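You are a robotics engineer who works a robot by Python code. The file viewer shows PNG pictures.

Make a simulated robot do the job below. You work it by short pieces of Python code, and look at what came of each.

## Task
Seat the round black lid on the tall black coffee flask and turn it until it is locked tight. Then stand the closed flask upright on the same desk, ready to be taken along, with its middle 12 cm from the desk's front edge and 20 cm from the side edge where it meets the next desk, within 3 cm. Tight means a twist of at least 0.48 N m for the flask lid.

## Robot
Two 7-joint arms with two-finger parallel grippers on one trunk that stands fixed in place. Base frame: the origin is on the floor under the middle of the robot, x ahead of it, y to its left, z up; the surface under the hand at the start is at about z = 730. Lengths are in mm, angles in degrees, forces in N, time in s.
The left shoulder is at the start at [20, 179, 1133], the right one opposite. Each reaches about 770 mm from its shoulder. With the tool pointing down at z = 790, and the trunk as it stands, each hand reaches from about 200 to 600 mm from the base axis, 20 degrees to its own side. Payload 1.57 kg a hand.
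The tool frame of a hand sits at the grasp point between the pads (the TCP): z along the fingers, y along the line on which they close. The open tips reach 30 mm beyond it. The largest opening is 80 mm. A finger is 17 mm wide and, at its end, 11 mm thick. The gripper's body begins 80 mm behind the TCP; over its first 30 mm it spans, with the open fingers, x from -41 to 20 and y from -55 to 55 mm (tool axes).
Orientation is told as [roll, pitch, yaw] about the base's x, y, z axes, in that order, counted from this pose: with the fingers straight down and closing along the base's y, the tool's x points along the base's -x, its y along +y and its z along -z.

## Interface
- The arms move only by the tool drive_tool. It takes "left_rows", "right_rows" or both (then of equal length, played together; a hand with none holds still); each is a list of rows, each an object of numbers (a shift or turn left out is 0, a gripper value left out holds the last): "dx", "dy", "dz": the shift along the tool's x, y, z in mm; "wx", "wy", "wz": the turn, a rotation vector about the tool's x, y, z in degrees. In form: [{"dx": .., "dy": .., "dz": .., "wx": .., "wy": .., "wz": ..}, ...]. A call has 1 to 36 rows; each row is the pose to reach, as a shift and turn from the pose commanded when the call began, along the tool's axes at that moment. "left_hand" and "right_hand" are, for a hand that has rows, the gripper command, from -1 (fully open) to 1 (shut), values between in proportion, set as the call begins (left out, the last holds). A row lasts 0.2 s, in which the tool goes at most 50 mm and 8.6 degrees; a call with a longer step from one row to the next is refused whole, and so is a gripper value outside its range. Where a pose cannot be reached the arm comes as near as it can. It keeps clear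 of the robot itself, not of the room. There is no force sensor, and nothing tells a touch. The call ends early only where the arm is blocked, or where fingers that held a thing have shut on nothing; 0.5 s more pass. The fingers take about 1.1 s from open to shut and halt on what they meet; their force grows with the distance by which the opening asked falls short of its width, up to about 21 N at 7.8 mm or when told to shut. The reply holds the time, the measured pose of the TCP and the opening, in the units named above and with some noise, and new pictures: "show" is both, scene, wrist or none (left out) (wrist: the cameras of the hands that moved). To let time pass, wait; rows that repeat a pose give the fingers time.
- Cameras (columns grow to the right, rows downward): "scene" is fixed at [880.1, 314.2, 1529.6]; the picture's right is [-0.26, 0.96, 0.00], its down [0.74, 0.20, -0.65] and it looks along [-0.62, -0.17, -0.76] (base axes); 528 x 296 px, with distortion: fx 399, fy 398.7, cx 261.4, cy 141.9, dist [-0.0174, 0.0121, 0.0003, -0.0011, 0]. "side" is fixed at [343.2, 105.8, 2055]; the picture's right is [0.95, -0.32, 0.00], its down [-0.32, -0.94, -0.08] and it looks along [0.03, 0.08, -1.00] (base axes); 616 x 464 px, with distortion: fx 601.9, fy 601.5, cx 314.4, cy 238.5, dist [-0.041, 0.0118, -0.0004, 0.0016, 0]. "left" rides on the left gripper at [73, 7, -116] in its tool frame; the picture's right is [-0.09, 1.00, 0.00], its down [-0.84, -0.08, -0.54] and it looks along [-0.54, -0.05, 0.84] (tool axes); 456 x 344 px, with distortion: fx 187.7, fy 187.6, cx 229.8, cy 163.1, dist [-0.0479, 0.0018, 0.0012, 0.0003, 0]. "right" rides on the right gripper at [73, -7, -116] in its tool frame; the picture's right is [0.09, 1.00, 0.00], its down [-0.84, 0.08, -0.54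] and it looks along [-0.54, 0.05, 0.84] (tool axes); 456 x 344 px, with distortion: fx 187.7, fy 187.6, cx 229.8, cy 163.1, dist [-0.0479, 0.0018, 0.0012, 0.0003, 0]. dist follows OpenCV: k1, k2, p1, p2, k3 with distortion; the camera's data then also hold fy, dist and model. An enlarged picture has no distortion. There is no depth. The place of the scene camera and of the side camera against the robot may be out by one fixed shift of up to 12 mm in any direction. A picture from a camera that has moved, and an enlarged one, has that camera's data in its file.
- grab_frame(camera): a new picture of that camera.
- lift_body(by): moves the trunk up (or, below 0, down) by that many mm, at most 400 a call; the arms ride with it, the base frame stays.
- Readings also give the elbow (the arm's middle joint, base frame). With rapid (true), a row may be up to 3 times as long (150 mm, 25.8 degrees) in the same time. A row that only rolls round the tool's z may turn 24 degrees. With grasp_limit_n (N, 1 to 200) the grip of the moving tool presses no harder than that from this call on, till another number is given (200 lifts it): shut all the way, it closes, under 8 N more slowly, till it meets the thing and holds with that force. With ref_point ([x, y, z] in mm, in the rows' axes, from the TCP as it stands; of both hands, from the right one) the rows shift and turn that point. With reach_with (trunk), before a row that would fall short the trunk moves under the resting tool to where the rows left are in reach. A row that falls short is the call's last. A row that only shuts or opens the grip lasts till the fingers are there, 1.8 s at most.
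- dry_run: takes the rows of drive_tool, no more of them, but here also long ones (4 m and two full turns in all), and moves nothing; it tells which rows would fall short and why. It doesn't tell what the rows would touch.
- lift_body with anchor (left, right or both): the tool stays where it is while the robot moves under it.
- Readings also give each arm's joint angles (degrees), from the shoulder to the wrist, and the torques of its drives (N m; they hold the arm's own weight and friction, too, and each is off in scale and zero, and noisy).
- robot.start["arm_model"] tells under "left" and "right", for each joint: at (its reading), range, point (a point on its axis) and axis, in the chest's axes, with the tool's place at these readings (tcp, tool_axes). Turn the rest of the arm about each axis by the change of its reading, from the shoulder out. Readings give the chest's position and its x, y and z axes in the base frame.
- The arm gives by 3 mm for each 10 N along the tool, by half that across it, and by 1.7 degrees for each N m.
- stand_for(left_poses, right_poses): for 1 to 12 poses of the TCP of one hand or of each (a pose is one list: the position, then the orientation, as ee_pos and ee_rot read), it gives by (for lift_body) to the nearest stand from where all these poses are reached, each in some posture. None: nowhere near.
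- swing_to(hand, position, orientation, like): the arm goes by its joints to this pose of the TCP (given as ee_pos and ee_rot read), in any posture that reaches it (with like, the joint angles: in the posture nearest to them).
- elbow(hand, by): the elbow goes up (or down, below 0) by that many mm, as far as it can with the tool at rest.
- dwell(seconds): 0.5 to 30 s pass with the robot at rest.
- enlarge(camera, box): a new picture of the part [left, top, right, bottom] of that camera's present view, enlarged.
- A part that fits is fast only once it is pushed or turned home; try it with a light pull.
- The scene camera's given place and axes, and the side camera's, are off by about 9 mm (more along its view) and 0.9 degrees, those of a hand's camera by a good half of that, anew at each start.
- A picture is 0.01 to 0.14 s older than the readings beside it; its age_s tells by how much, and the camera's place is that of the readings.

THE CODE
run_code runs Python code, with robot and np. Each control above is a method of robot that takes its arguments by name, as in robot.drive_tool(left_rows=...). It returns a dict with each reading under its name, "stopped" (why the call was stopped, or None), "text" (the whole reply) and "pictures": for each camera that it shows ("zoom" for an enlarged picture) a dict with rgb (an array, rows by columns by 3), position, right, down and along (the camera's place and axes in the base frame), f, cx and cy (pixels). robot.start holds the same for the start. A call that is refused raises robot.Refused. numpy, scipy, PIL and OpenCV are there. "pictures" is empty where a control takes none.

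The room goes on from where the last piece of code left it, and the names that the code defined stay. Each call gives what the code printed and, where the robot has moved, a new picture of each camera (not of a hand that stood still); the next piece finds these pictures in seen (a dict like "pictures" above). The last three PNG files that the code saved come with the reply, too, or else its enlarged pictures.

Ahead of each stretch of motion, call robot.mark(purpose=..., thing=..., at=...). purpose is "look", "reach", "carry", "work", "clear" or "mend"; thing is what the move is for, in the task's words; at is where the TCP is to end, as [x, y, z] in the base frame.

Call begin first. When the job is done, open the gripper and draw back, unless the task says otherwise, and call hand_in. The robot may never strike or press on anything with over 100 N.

Request:
begin()

```text
The code runs in /workdir/runs/start0.
time_s: 0.0
left_ee_pos: [415.5, 366.8, 1029.4]
left_ee_rot: [0.0, 0.0, 0.0]
left_finger_gap: 79.9
left_joint angles: [83.0, 62.4, -58.2, 85.0, 84.1, -115.2, 20.4]
left_joint torques: [11.06, 1.26, 5.54, 0.82, 0.1, -0.04, -0.06]
left_elbow: [178.4, 426.6, 1129.0]
right_ee_pos: [465.4, -48.3, 1045.4]
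right_ee_rot: [0.0, 0.0, 0.0]
right_finger_gap: 79.9
right_joint angles: [94.7, 18.1, -72.0, 74.2, -91.0, 109.9, -123.4]
right_joint torques: [12.4, 2.31, 3.32, 1.26, 0.09, 0.07, 0.12]
right_elbow: [303.0, -240.7, 1162.9]
trunk travel left (down, up): [-186.0, 384.0]
chest position: [1.0, -0.4, 1132.3]
chest axes: [[1.0, 0.0, 0.0], [0.0, 1.0, 0.0], [0.0, 0.0, 1.0]]
at 0 s; pictures: scene, right, left, side
```

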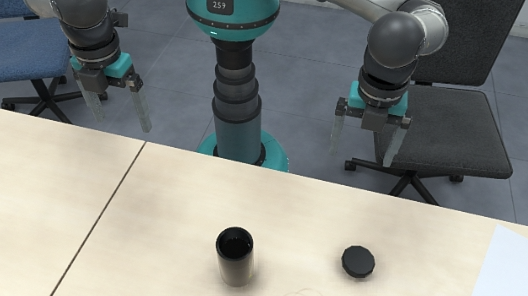

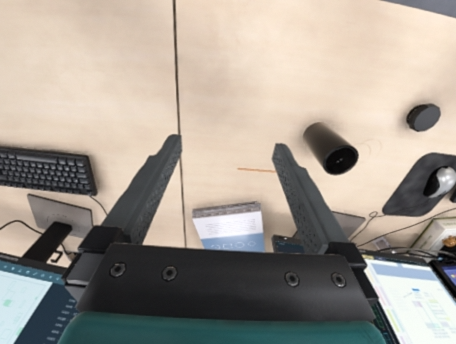

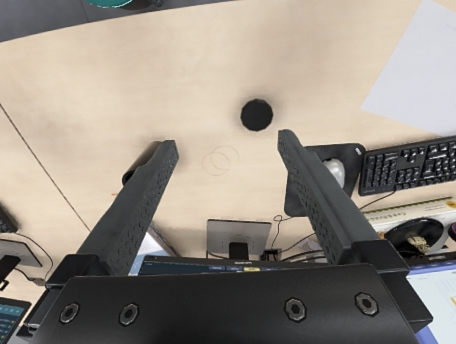

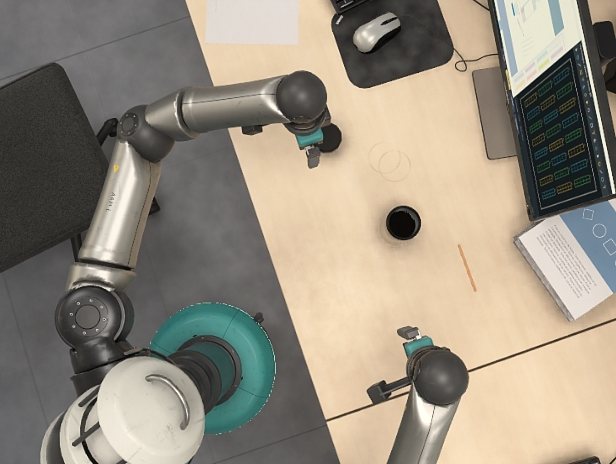

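```python
import json
from PIL import Image
s=robot.start
print(s.keys())
print(s['arm_model'])
for k,v in s['pictures'].items():
    print(k,{a:(b if a!='rgb' else b.shape) for a,b in v.items()})
z1=robot.enlarge(camera='scene',box=[190,210,290,296])
z2=robot.enlarge(camera='scene',box=[320,230,400,296])
z3=robot.enlarge(camera='side',box=[360,180,450,265])
for z in (z1,z2,z3):
    print(z['text']); print({a:(b if a!='rgb' else b.shape) for a,b in z['pictures']['zoom'].items()})
```

```text
dict_keys(['stopped', 'text', 'time_s', 'left_ee_pos', 'left_ee_rot', 'left_finger_gap', 'left_joint angles', 'left_joint torques', 'left_elbow', 'right_ee_pos', 'right_ee_rot', 'right_finger_gap', 'right_joint angles', 'right_joint torques', 'right_elbow', 'trunk travel left (down, up)', 'chest position', 'chest axes', 'pictures', 'arm_model'])
{'left': {'at': [83.0, 62.38, -58.18, 84.98, 84.1, -115.17, 20.39], 'range': [[-66.0, 170.0], [-23.0, 147.0], [-147.0, 147.0], [2.0, 144.0], [-164.0, 164.0], [-115.0, 115.0], [-172.0, 172.0]], 'point': [[20.0, 113.2, 0.0], [20.0, 179.2, 0.0], [60.2, 256.6, -4.9], [177.0, 426.1, -4.2], [260.9, 425.0, 29.7], [416.0, 367.4, 107.4], [416.0, 367.4, 52.4]], 'axis': [[0.0, -1.0, 0.0], [0.1218, 0.0, 0.9926], [-0.4601, -0.8861, 0.0565], [0.3603, -0.2445, -0.9002], [-0.8486, 0.3148, -0.4251], [-0.3483, -0.9374, 0.001], [0.0005, 0.0009, 1.0]], 'slides': [False, False, False, False, False, False, False], 'tcp': [415.9, 367.2, -102.6], 'tool_axes': [[-1.0, -0.0001, 0.0005], [-0.0001, 1.0, -0.0009], [-0.0005, -0.0009, -1.0]]}, 'right': {'at': [94.66, 18.09, -71.99, 74.2, -90.98, 109.92, -123.36], 'range': [[-66.0, 170.0], [-23.0, 147.0], [-147.0, 147.0], [2.0, 144.0], [-164.0, 164.0], [-115.0, 115.0], [-172.0, 172.0]], 'point': [[20.0, -113.2, 0.0], [20.0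, -179.2, 0.0], [102.8, -206.3, 6.7], [303.5, -244.0, 31.9], [371.7, -191.9, 60.7], [466.2, -48.4, 123.0], [466.2, -48.4, 68.0]], 'axis': [[0.0, -1.0, 0.0], [0.0812, 0.0, -0.9967], [0.9474, -0.3105, 0.0772], [-0.173, -0.2939, 0.94], [0.517, 0.7853, 0.3407], [-0.8352, 0.5499, 0.0001], [0.0, 0.0001, -1.0]], 'slides': [False, False, False, False, False, False, False], 'tcp': [466.2, -48.4, -87.0], 'tool_axes': [[-1.0, 0.0, 0.0], [0.0, 1.0, 0.0001], [0.0, 0.0001, -1.0]]}}
scene {'position': array([ 880.1,  314.2, 1529.6]), 'right': array([-0.2645,  0.9644,  0.    ]), 'down': array([ 0.7358,  0.2018, -0.6464]), 'along': array([-0.6234, -0.171 , -0.763 ]), 'f': 399.0, 'cx': 261.4, 'cy': 141.9, 'fy': 398.7, 'dist': array([-0.0174,  0.0121,  0.0003, -0.0011,  0.    ]), 'model': 'radial', 'age_s': 0.088, 'rgb': (296, 528, 3)}
right {'position': array([ 392.7,  -56.1, 1160.6]), 'right': array([-9.230e-02,  9.958e-01, -1.000e-04]), 'down': array([0.8371, 0.0777, 0.5415]), 'along': array([ 0.5392,  0.0499, -0.8407]), 'f': 187.7, 'cx': 229.8, 'cy': 163.1, 'fy': 187.6, 'dist': array([-0.0479,  0.0018,  0.0012,  0.0003,  0.    ]), 'model': 'radial', 'age_s': 0.029, 'rgb': (344, 456, 3)}
left {'position': array([ 341.4,  375.1, 1146.3]), 'right': array([ 0.0922,  0.9958, -0.0018]), 'down': array([ 0.837 , -0.0765,  0.542 ]), 'along': array([ 0.5395, -0.0514, -0.8404]), 'f': 187.7, 'cx': 229.8, 'cy': 163.1, 'fy': 187.6, 'dist': array([-0.0479,  0.0018,  0.0012,  0.0003,  0.    ]), 'model': 'radial', 'age_s': 0.044, 'rgb': (344, 456, 3)}
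side {'position': array([ 343.2,  105.8, 2055. ]), 'right': array([ 0.946 , -0.3242,  0.    ]), 'down': array([-0.3231, -0.9427, -0.0831]), 'along': array([ 0.0269,  0.0786, -0.9965]), 'f': 601.9, 'cx': 314.4, 'cy': 238.5, 'fy': 601.5, 'dist': array([-0.041 ,  0.0118, -0.0004,  0.0016,  0.    ]), 'model': 'radial', 'age_s': 0.067, 'rgb': (464, 616, 3)}
3.43 times; it has an f, cx and cy of its own
{'position': array([ 880.1,  314.2, 1529.6]), 'right': array([-0.2645,  0.9644,  0.    ]), 'down': array([ 0.7358,  0.2018, -0.6464]), 'along': array([-0.6234, -0.171 , -0.763 ]), 'f': 1369.1, 'cx': 337.3, 'cy': -234.1, 'age_s': 0.088, 'rgb': (296, 528, 3)}
4.45 times; it has an f, cx and cy of its own
{'position': array([ 880.1,  314.2, 1529.6]), 'right': array([-0.2645,  0.9644,  0.    ]), 'down': array([ 0.7358,  0.2018, -0.6464]), 'along': array([-0.6234, -0.171 , -0.763 ]), 'f': 1775.0, 'cx': -176.6, 'cy': -392.8, 'age_s': 0.088, 'rgb': (296, 528, 3)}
5.42 times; it has an f, cx and cy of its own
{'position': array([ 343.2,  105.8, 2055. ]), 'right': array([ 0.946 , -0.3242,  0.    ]), 'down': array([-0.3231, -0.9427, -0.0831]), 'along': array([ 0.0269,  0.0786, -0.9965]), 'f': 3264.0, 'cx': -183.9, 'cy': 317.7, 'age_s': 0.067, 'rgb': (462, 616, 3)}
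at 0 s; pictures: 002_zoom.png, 003_zoom.png, 004_zoom.png
```

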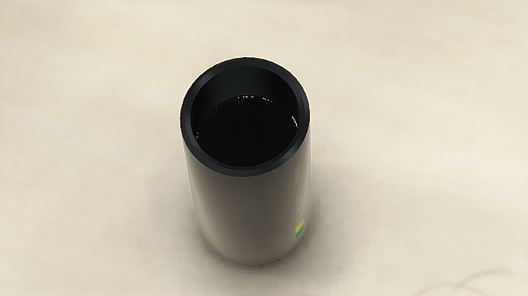

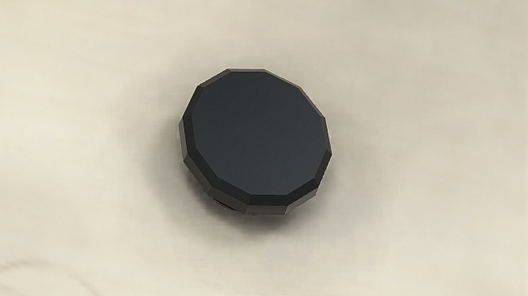

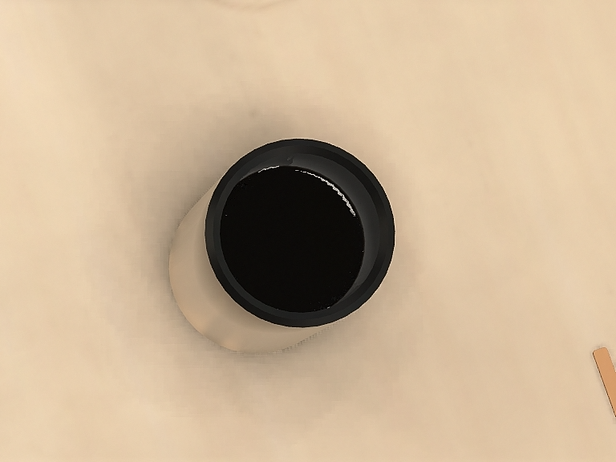

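```python
z4=robot.enlarge(camera='right',box=[290,110,375,185])
z5=robot.enlarge(camera='right',box=[390,90,456,145])
z6=robot.enlarge(camera='left',box=[220,85,295,145])
for z in (z4,z5,z6):
    print(z['text']); print({a:(b if a!='rgb' else b.shape) for a,b in z['pictures']['zoom'].items()})
```

```text
4.47 times; it has an f, cx and cy of its own
{'position': array([ 392.7,  -56.1, 1160.6]), 'right': array([-9.230e-02,  9.958e-01, -1.000e-04]), 'down': array([0.8371, 0.0777, 0.5415]), 'along': array([ 0.5392,  0.0499, -0.8407]), 'f': 838.5, 'cx': -243.0, 'cy': 246.4, 'age_s': 0.029, 'rgb': (347, 456, 3)}
5.63 times; it has an f, cx and cy of its own
{'position': array([ 392.7,  -56.1, 1160.6]), 'right': array([-9.230e-02,  9.958e-01, -1.000e-04]), 'down': array([0.8371, 0.0777, 0.5415]), 'along': array([ 0.5392,  0.0499, -0.8407]), 'f': 1056.1, 'cx': -935.6, 'cy': 453.0, 'age_s': 0.029, 'rgb': (347, 456, 3)}
5.66 times; it has an f, cx and cy of its own
{'position': array([ 341.4,  375.1, 1146.3]), 'right': array([ 0.0922,  0.9958, -0.0018]), 'down': array([ 0.837 , -0.0765,  0.542 ]), 'along': array([ 0.5395, -0.0514, -0.8404]), 'f': 1063.3, 'cx': 68.5, 'cy': 449.6, 'age_s': 0.044, 'rgb': (347, 456, 3)}
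at 0 s; pictures: 005_zoom.png, 006_zoom.png, 007_zoom.png
```

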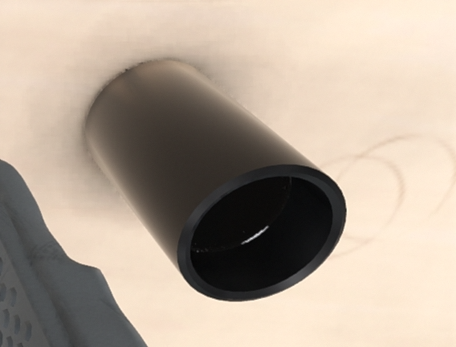

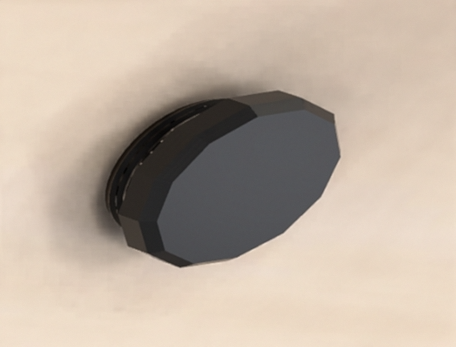

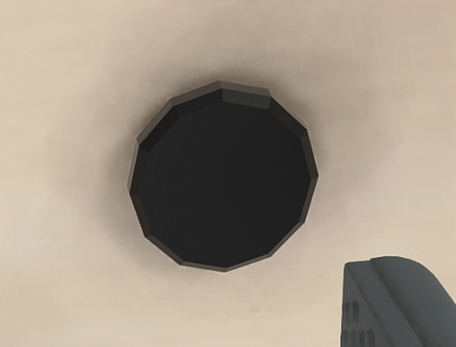

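```python
import cv2
from scipy.optimize import least_squares
from scipy.spatial.transform import Rotation as Rot
def camR(c): 
    M=np.array([c['right'],c['down'],c['along']],float)
    U,_,Vt=np.linalg.svd(M); return U@Vt
def K(c): return np.array([[c['f'],0,c['cx']],[0,c.get('fy',c['f']),c['cy']],[0,0,1.]])
def ray(c,uv):
    uv=np.array(uv,float).reshape(-1,1,2)
    n=cv2.undistortPoints(uv,K(c),np.array(c.get('dist',np.zeros(5)),float)).reshape(-1,2)
    d=np.c_[n,np.ones(len(n))]@camR(c)
    return d/np.linalg.norm(d,axis=1,keepdims=True)
def onz(c,uv,z):
    d=ray(c,uv); p=np.array(c['position'],float)
    return p+d*((z-p[2])/d[:,2:3])
def proj(c,P):
    P=np.array(P,float).reshape(-1,3)
    q=(P-np.array(c['position']))@camR(c).T
    uv,_=cv2.projectPoints(q,np.zeros(3),np.zeros(3),K(c),np.array(c.get('dist',np.zeros(5)),float))
    return uv.reshape(-1,2)
def tri(obs):
    A=np.zeros((3,3));b=np.zeros(3)
    for c,uv in obs:
        d=ray(c,uv)[0];M=np.eye(3)-np.outer(d,d);A+=M;b+=M@c['position']
    P=np.linalg.solve(A,b)
    return P,[round(float(np.linalg.norm(np.cross(P-c['position'],ray(c,uv)[0]))),1) for c,uv in obs]
np.set_printoptions(precision=2,suppress=True,linewidth=150)
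Z=lambda z:z['pictures']['zoom']
c1,c2,c3,c4,c5,c6=[Z(z) for z in (z1,z2,z3,z4,z5,z6)]
print('flask top',tri([(c1,(245,117)),(c3,(300,233)),(c4,(262,232))]))
print('lid top',tri([(c2,(258,133)),(c5,(248,188)),(c6,(225,185))]))
P=s['pictures']
for z in (730,):
    print('scene edge',onz(P['scene'],[(0,110),(146,141),(300,175),(527,226),(52,295)],z))
    print('side edge',onz(P['side'],[(185,0),(326,421),(340,463),(615,320)],z))
    print('left',onz(P['left'],[(0,42),(200,5),(0,104),(88,230)],z))
    print('right',onz(P['right'],[(174,0),(178,130),(185,245),(380,0),(455,17)],z))
for k in P: Image.fromarray(P[k]['rgb']).resize((P[k]['rgb'].shape[1]*2,P[k]['rgb'].shape[0]*2),Image.LANCZOS).save(f'start_{k}.png')
```

```text
flask top (array([564.56, 177.68, 843.26]), [6.8, 8.7, 6.6])
lid top (array([487.85, 421.55, 745.94]), [7.1, 5.9, 4.7])
scene edge [[ 307.93 -609.19  730.  ]
 [ 304.12 -158.82  730.  ]
 [ 304.51  254.6   730.  ]
 [ 307.49  775.07  730.  ]
 [ 721.59 -160.49  730.  ]]
side edge [[ 275.36  829.11  730.  ]
 [ 274.03 -172.72  730.  ]
 [ 273.41 -266.97  730.  ]
 [ 946.51 -174.95  730.  ]]
left [[ 275.45  -85.47  730.  ]
 [ 274.73  327.95  730.  ]
 [ 392.09 -176.79  730.  ]
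 [ 846.46 -184.14  730.  ]]
right [[ 329.67 -163.    730.  ]
 [ 583.98 -166.56  730.  ]
 [1058.71 -167.89  730.  ]
 [ 287.7   210.93  730.  ]
 [ 286.74  377.81  730.  ]]
at 0 s; pictures: start_right.png, start_left.png, start_side.png
```

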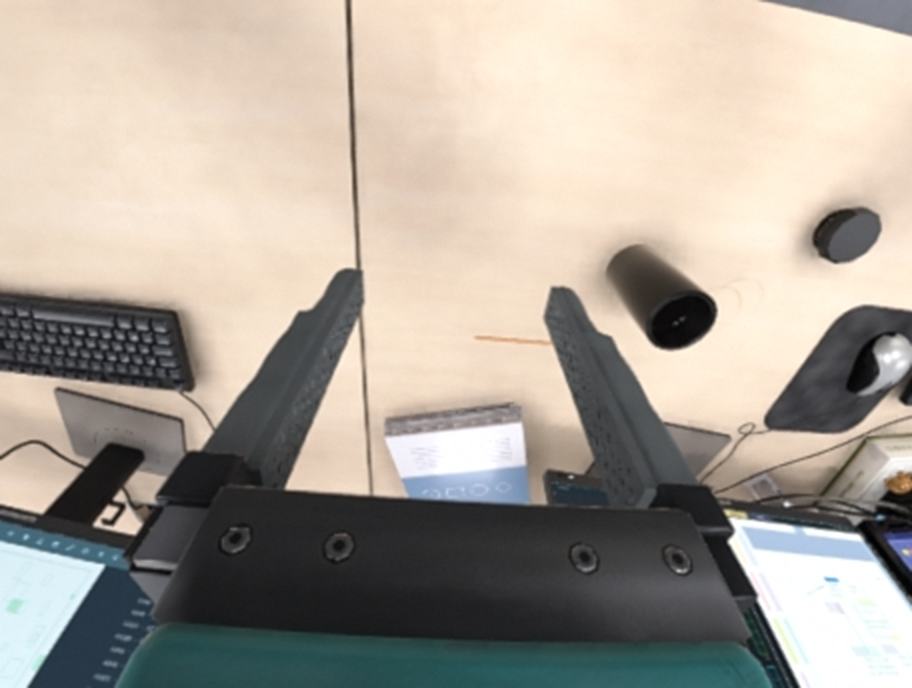

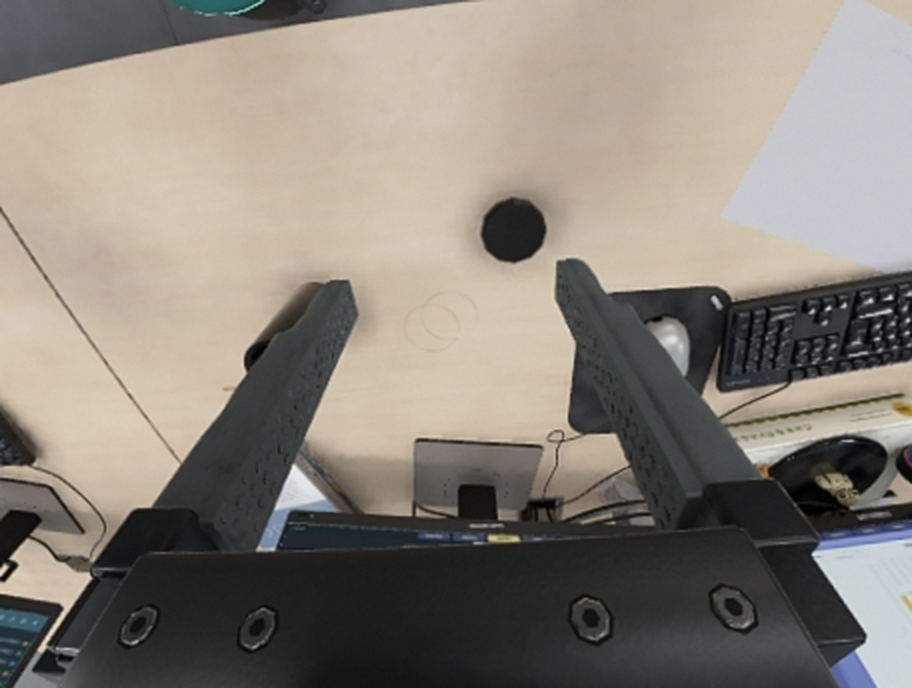

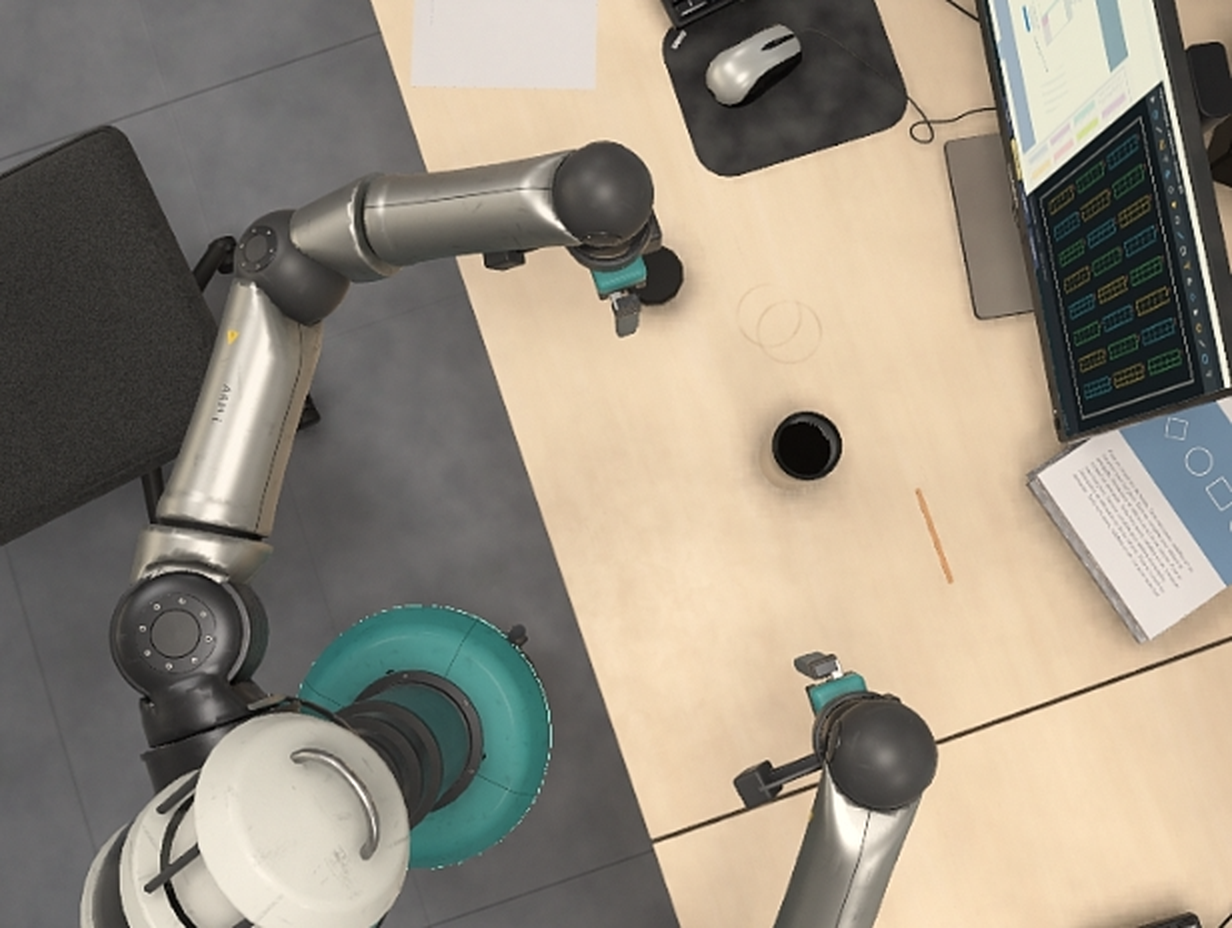

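```python
from PIL import ImageDraw
def zoomat(cam,u,v,w=60):
    H,W=s['pictures'][cam]['rgb'].shape[:2]
    h=w*H/W
    l=min(max(u-w/2,0),W-w); t=min(max(v-h/2,0),H-h)
    return robot.enlarge(camera=cam,box=[int(l),int(t),int(l+w),int(t+h)])['pictures']['zoom']
def sheet(cs,name,cols=3,gam=1.0):
    W=max(c['rgb'].shape[1] for c in cs);H=max(c['rgb'].shape[0] for c in cs)
    rows=(len(cs)+cols-1)//cols
    im=Image.new('RGB',(W*cols,H*rows))
    for i,c in enumerate(cs):
        a=Image.fromarray((255*(c['rgb']/255.)**gam).astype(np.uint8));d=ImageDraw.Draw(a)
        for x in range(0,a.width,50):
            d.text((x+2,0),str(x),fill=(255,0,0))
            for y in range(0,a.height,50): d.line([(x-2,y),(x+2,y)],fill=(255,0,0));d.line([(x,y-2),(x,y+2)],fill=(255,0,0))
        for y in range(50,a.height,50): d.text((2,y),str(y),fill=(255,0,0))
        im.paste(a,((i%cols)*W,(i//cols)*H))
    im.save(name)
S={}
S['ring']=zoomat('side',390,162,100);S['stir']=zoomat('side',467,268,100);S['corner']=zoomat('side',335,421,100)
S['paper']=zoomat('side',252,44,110);S['lw']=zoomat('side',305,110,120);S['rw']=zoomat('side',430,365,130)
sheet(list(S.values()),'sheetS.png')
Lc={}
Lc['ring']=zoomat('left',220,160,76);Lc['paper']=zoomat('left',362,108,76);Lc['stir']=zoomat('left',120,185,76)
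Lc['f1']=zoomat('left',168,150,76);Lc['f2']=zoomat('left',288,142,76);Lc['mon']=zoomat('left',240,228,90)
sheet(list(Lc.values()),'sheetL.png')
Rc={}
Rc['ring']=zoomat('right',368,150,76);Rc['stir']=zoomat('right',262,160,76);Rc['f1']=zoomat('right',170,150,76)
Rc['book']=zoomat('right',226,212,90);Rc['mon']=zoomat('right',360,220,76);Rc['edge']=zoomat('right',410,15,76)
sheet(list(Rc.values()),'sheetR.png')
```

```text
at 0 s; pictures: sheetS.png, sheetL.png, sheetR.png
```

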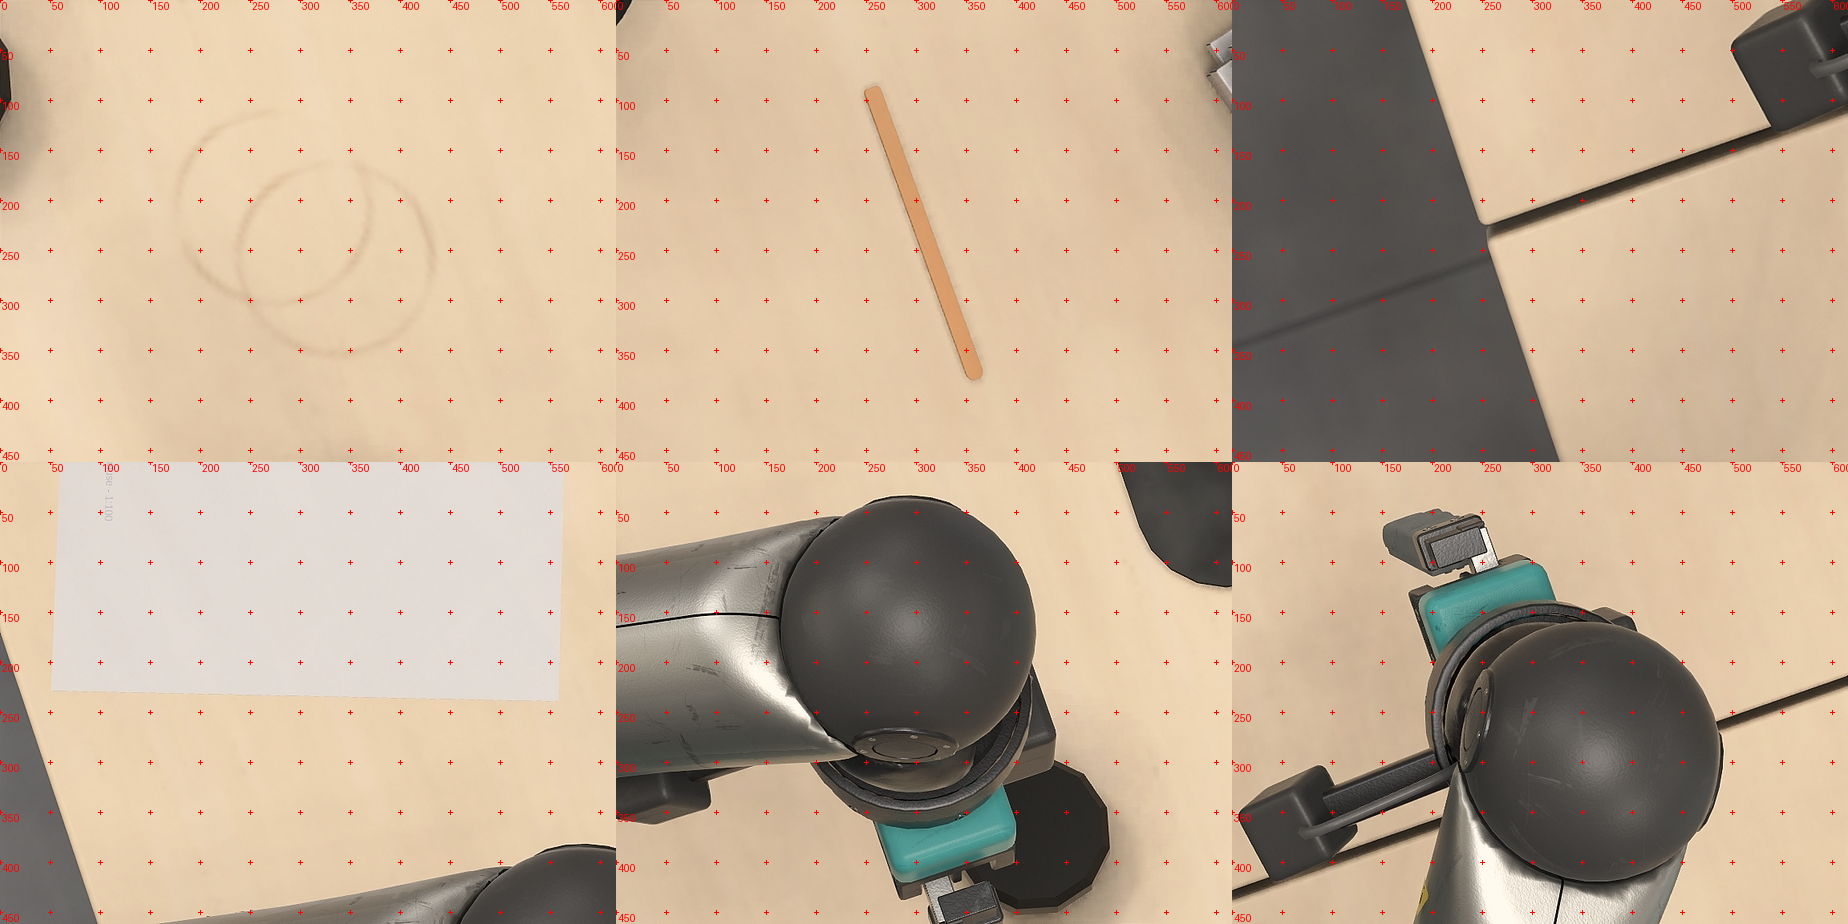

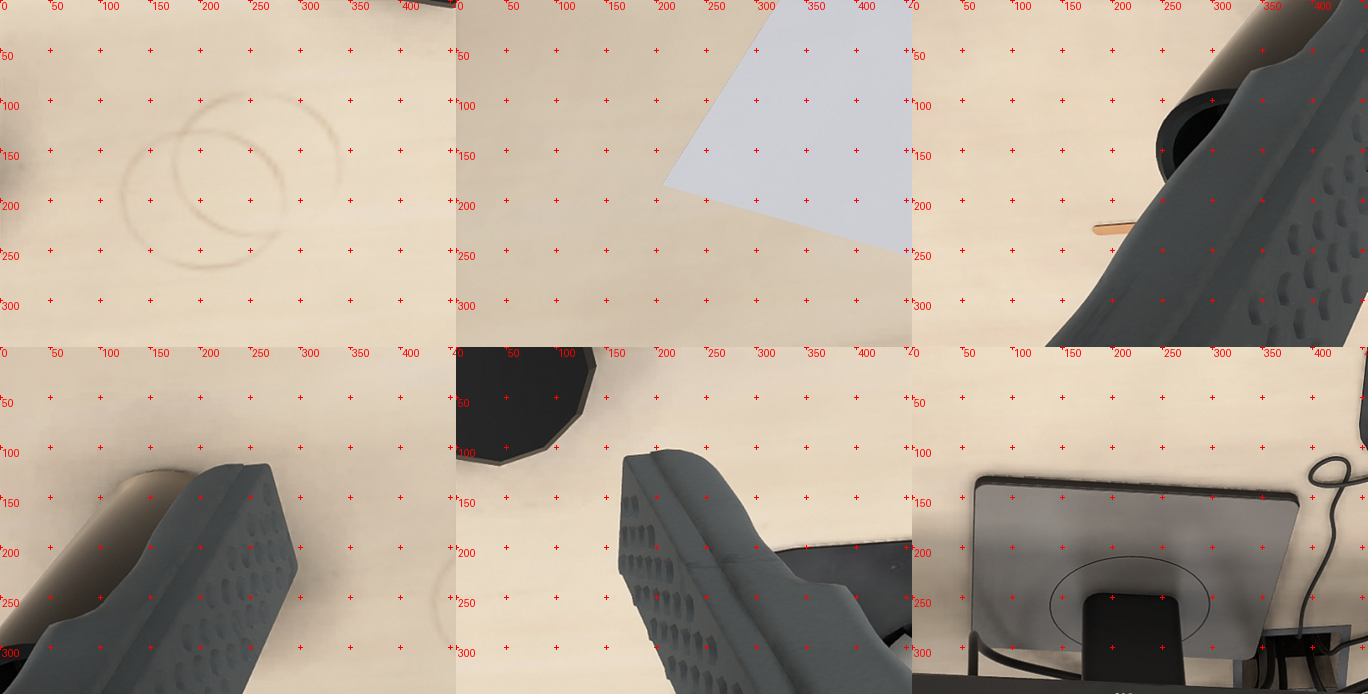

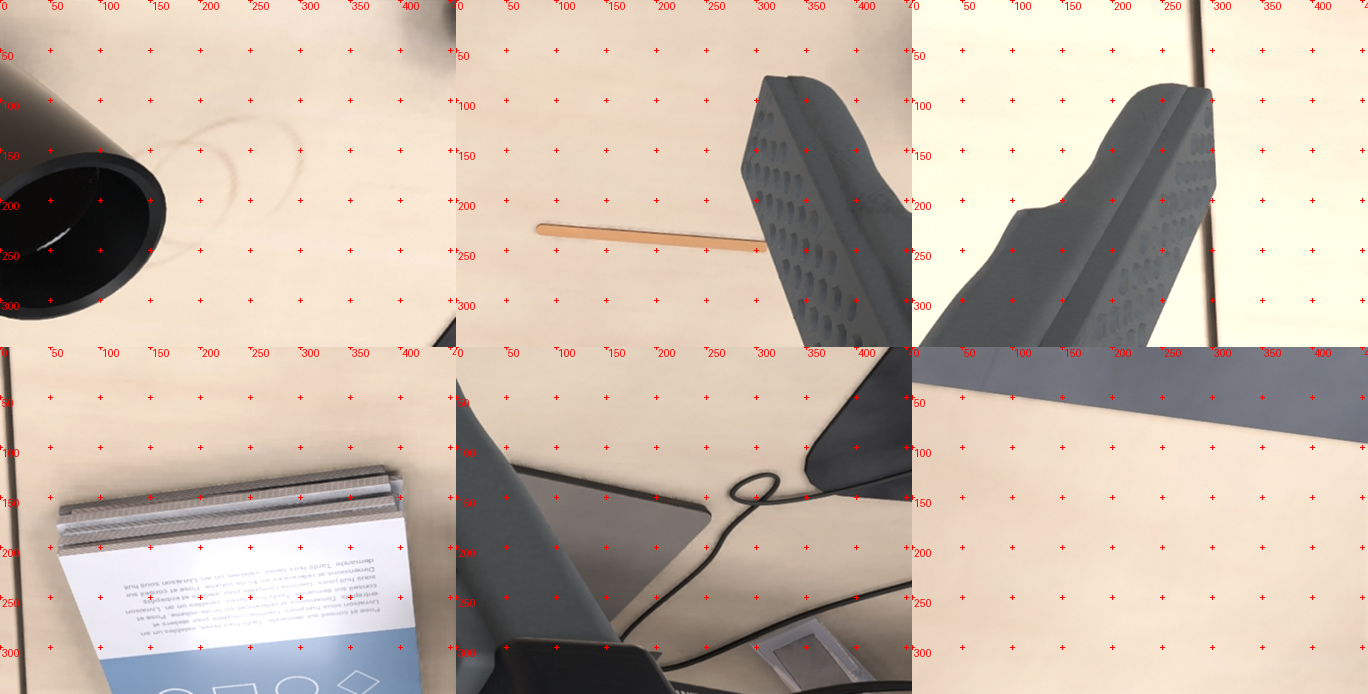

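```python
C={}
C['ring']=zoomat('scene',305,280,88);C['paper']=zoomat('scene',490,225,88);C['corner']=zoomat('scene',140,130,88)
C['rf']=zoomat('scene',105,110,88);C['lf']=zoomat('scene',360,150,88);C['seam']=zoomat('scene',65,275,88)
sheet(list(C.values()),'sheetC.png')
S2={}
S2['mon']=zoomat('side',475,75,100);S2['book1']=zoomat('side',520,240,100);S2['book2']=zoomat('side',570,322,100)
S2['edge']=zoomat('side',260,220,100)
sheet(list(S2.values()),'sheetS2.png',cols=2)
L2={}
L2['e1']=zoomat('left',40,35,76);L2['e2']=zoomat('left',190,15,76);L2['s1']=zoomat('left',20,130,76);L2['s2']=zoomat('left',70,205,76)
L2['rs1']=zoomat('right',175,20,76);L2['rs2']=zoomat('right',184,215,76)
sheet(list(L2.values()),'sheetL2.png')
```

```text
at 0 s; pictures: sheetC.png, sheetS2.png, sheetL2.png
```

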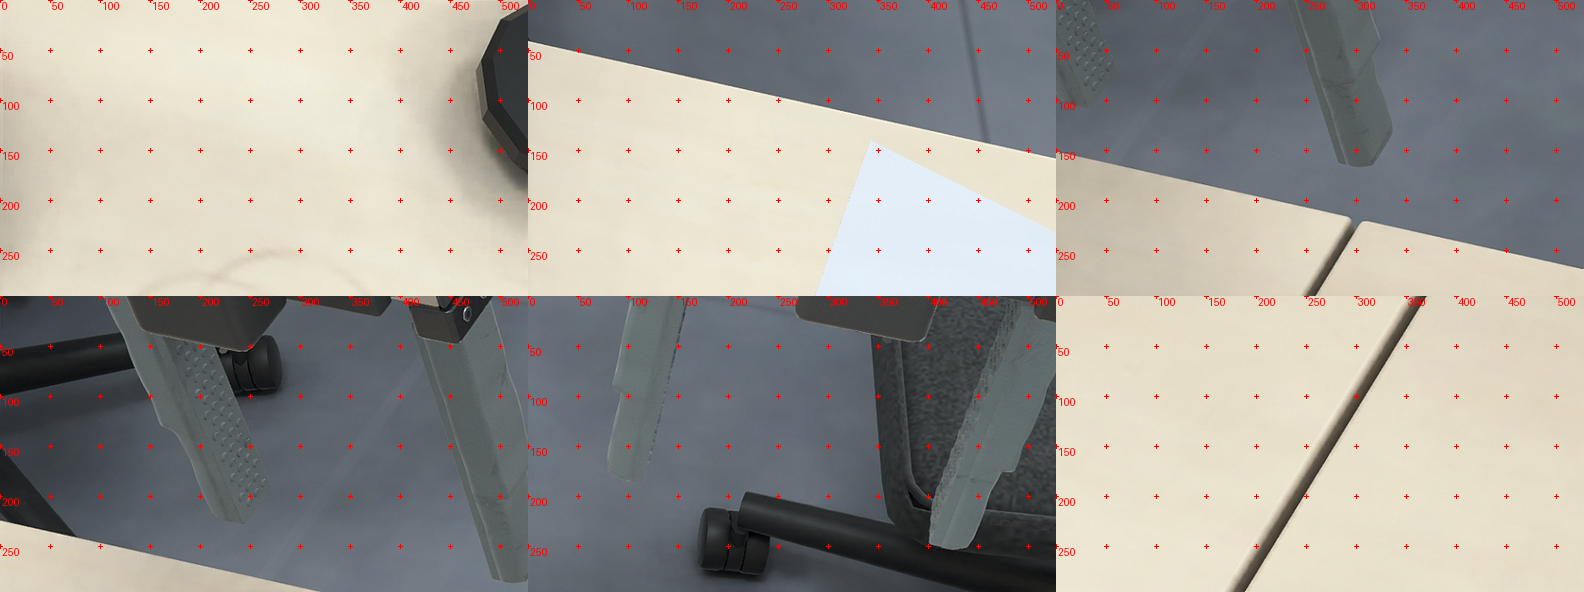

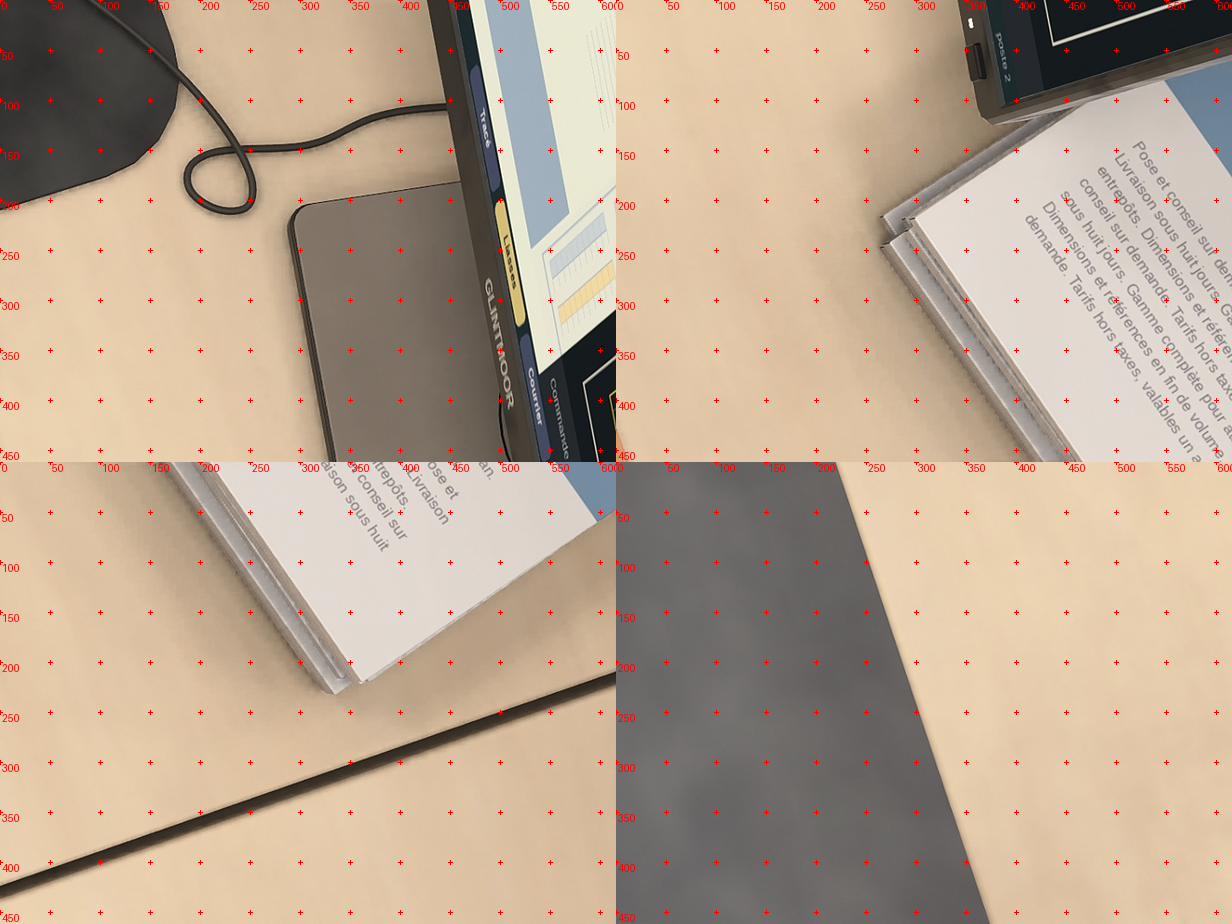

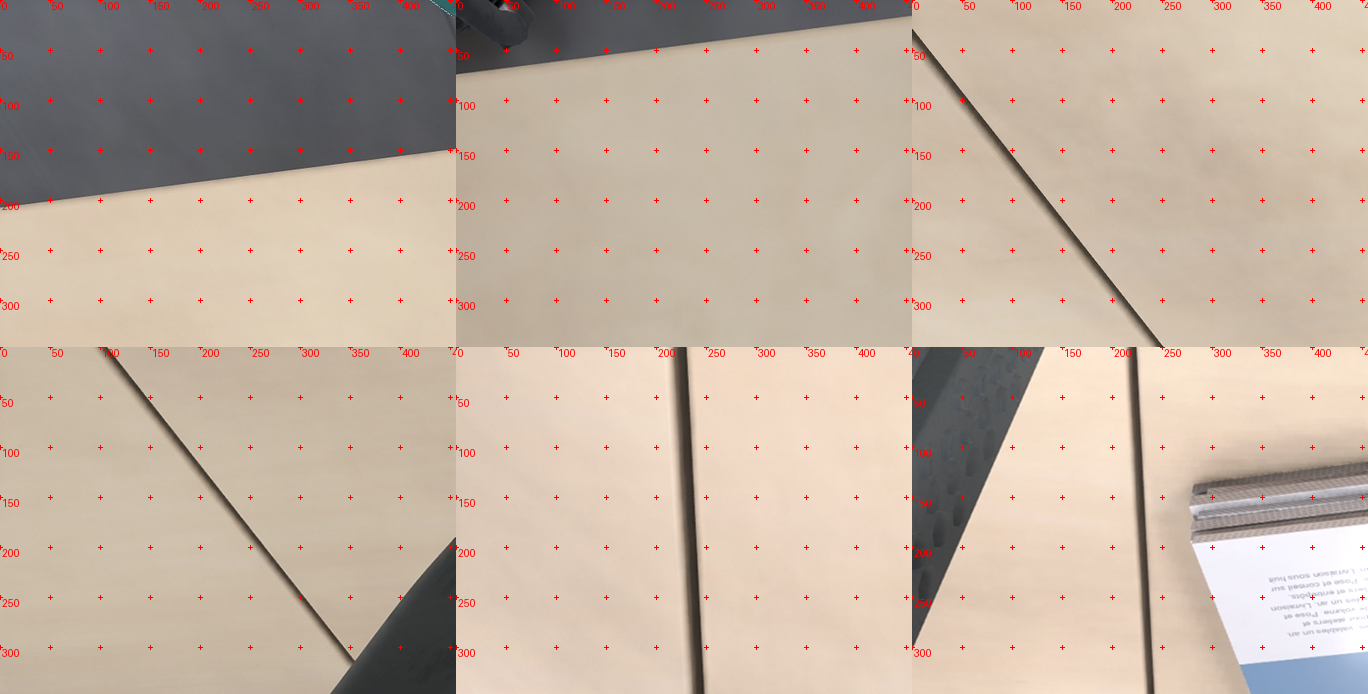

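```python
def big(c,name,k=3,gam=0.5,box=None,pts=None):
    a=(255*(c['rgb']/255.)**gam).astype(np.uint8)
    l,t,r,b=box or (0,0,a.shape[1],a.shape[0])
    im=Image.fromarray(a[t:b,l:r]).resize(((r-l)*k,(b-t)*k),Image.BICUBIC);d=ImageDraw.Draw(im)
    f=lambda x,y:((x-l+.5)*k,(y-t+.5)*k)
    for x in range((l//20+1)*20,r,20):
        d.text((f(x,0)[0]+2,0),str(x),fill=(255,0,0))
        for y in range((t//20+1)*20,b,20):
            X,Y=f(x,y);d.line([(X-2,Y),(X+2,Y)],fill=(255,0,0));d.line([(X,Y-2),(X,Y+2)],fill=(255,0,0))
    for y in range((t//20+1)*20,b,20): d.text((0,f(0,y)[1]),str(y),fill=(255,0,0))
    if pts is not None:
        for x,y in pts:
            X,Y=f(x,y);d.ellipse([X-1.5,Y-1.5,X+1.5,Y+1.5],fill=(0,255,0))
    if name: im.save(name)
    return im
def hcat(ims,name):
    im=Image.new('RGB',(sum(i.width for i in ims),max(i.height for i in ims)));x=0
    for i in ims: im.paste(i,(x,0));x+=i.width
    im.save(name)
hcat([big(c2,None,box=(160,50,350,230)),big(c5,None,box=(90,75,350,280))],'a.png')
big(c6,'b.png',k=4,box=(110,65,335,285))
hcat([big(c1,None,box=(165,45,325,280)),big(c4,None,box=(70,45,360,315))],'c.png')
```

```text
at 0 s; pictures: a.png, b.png, c.png
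```

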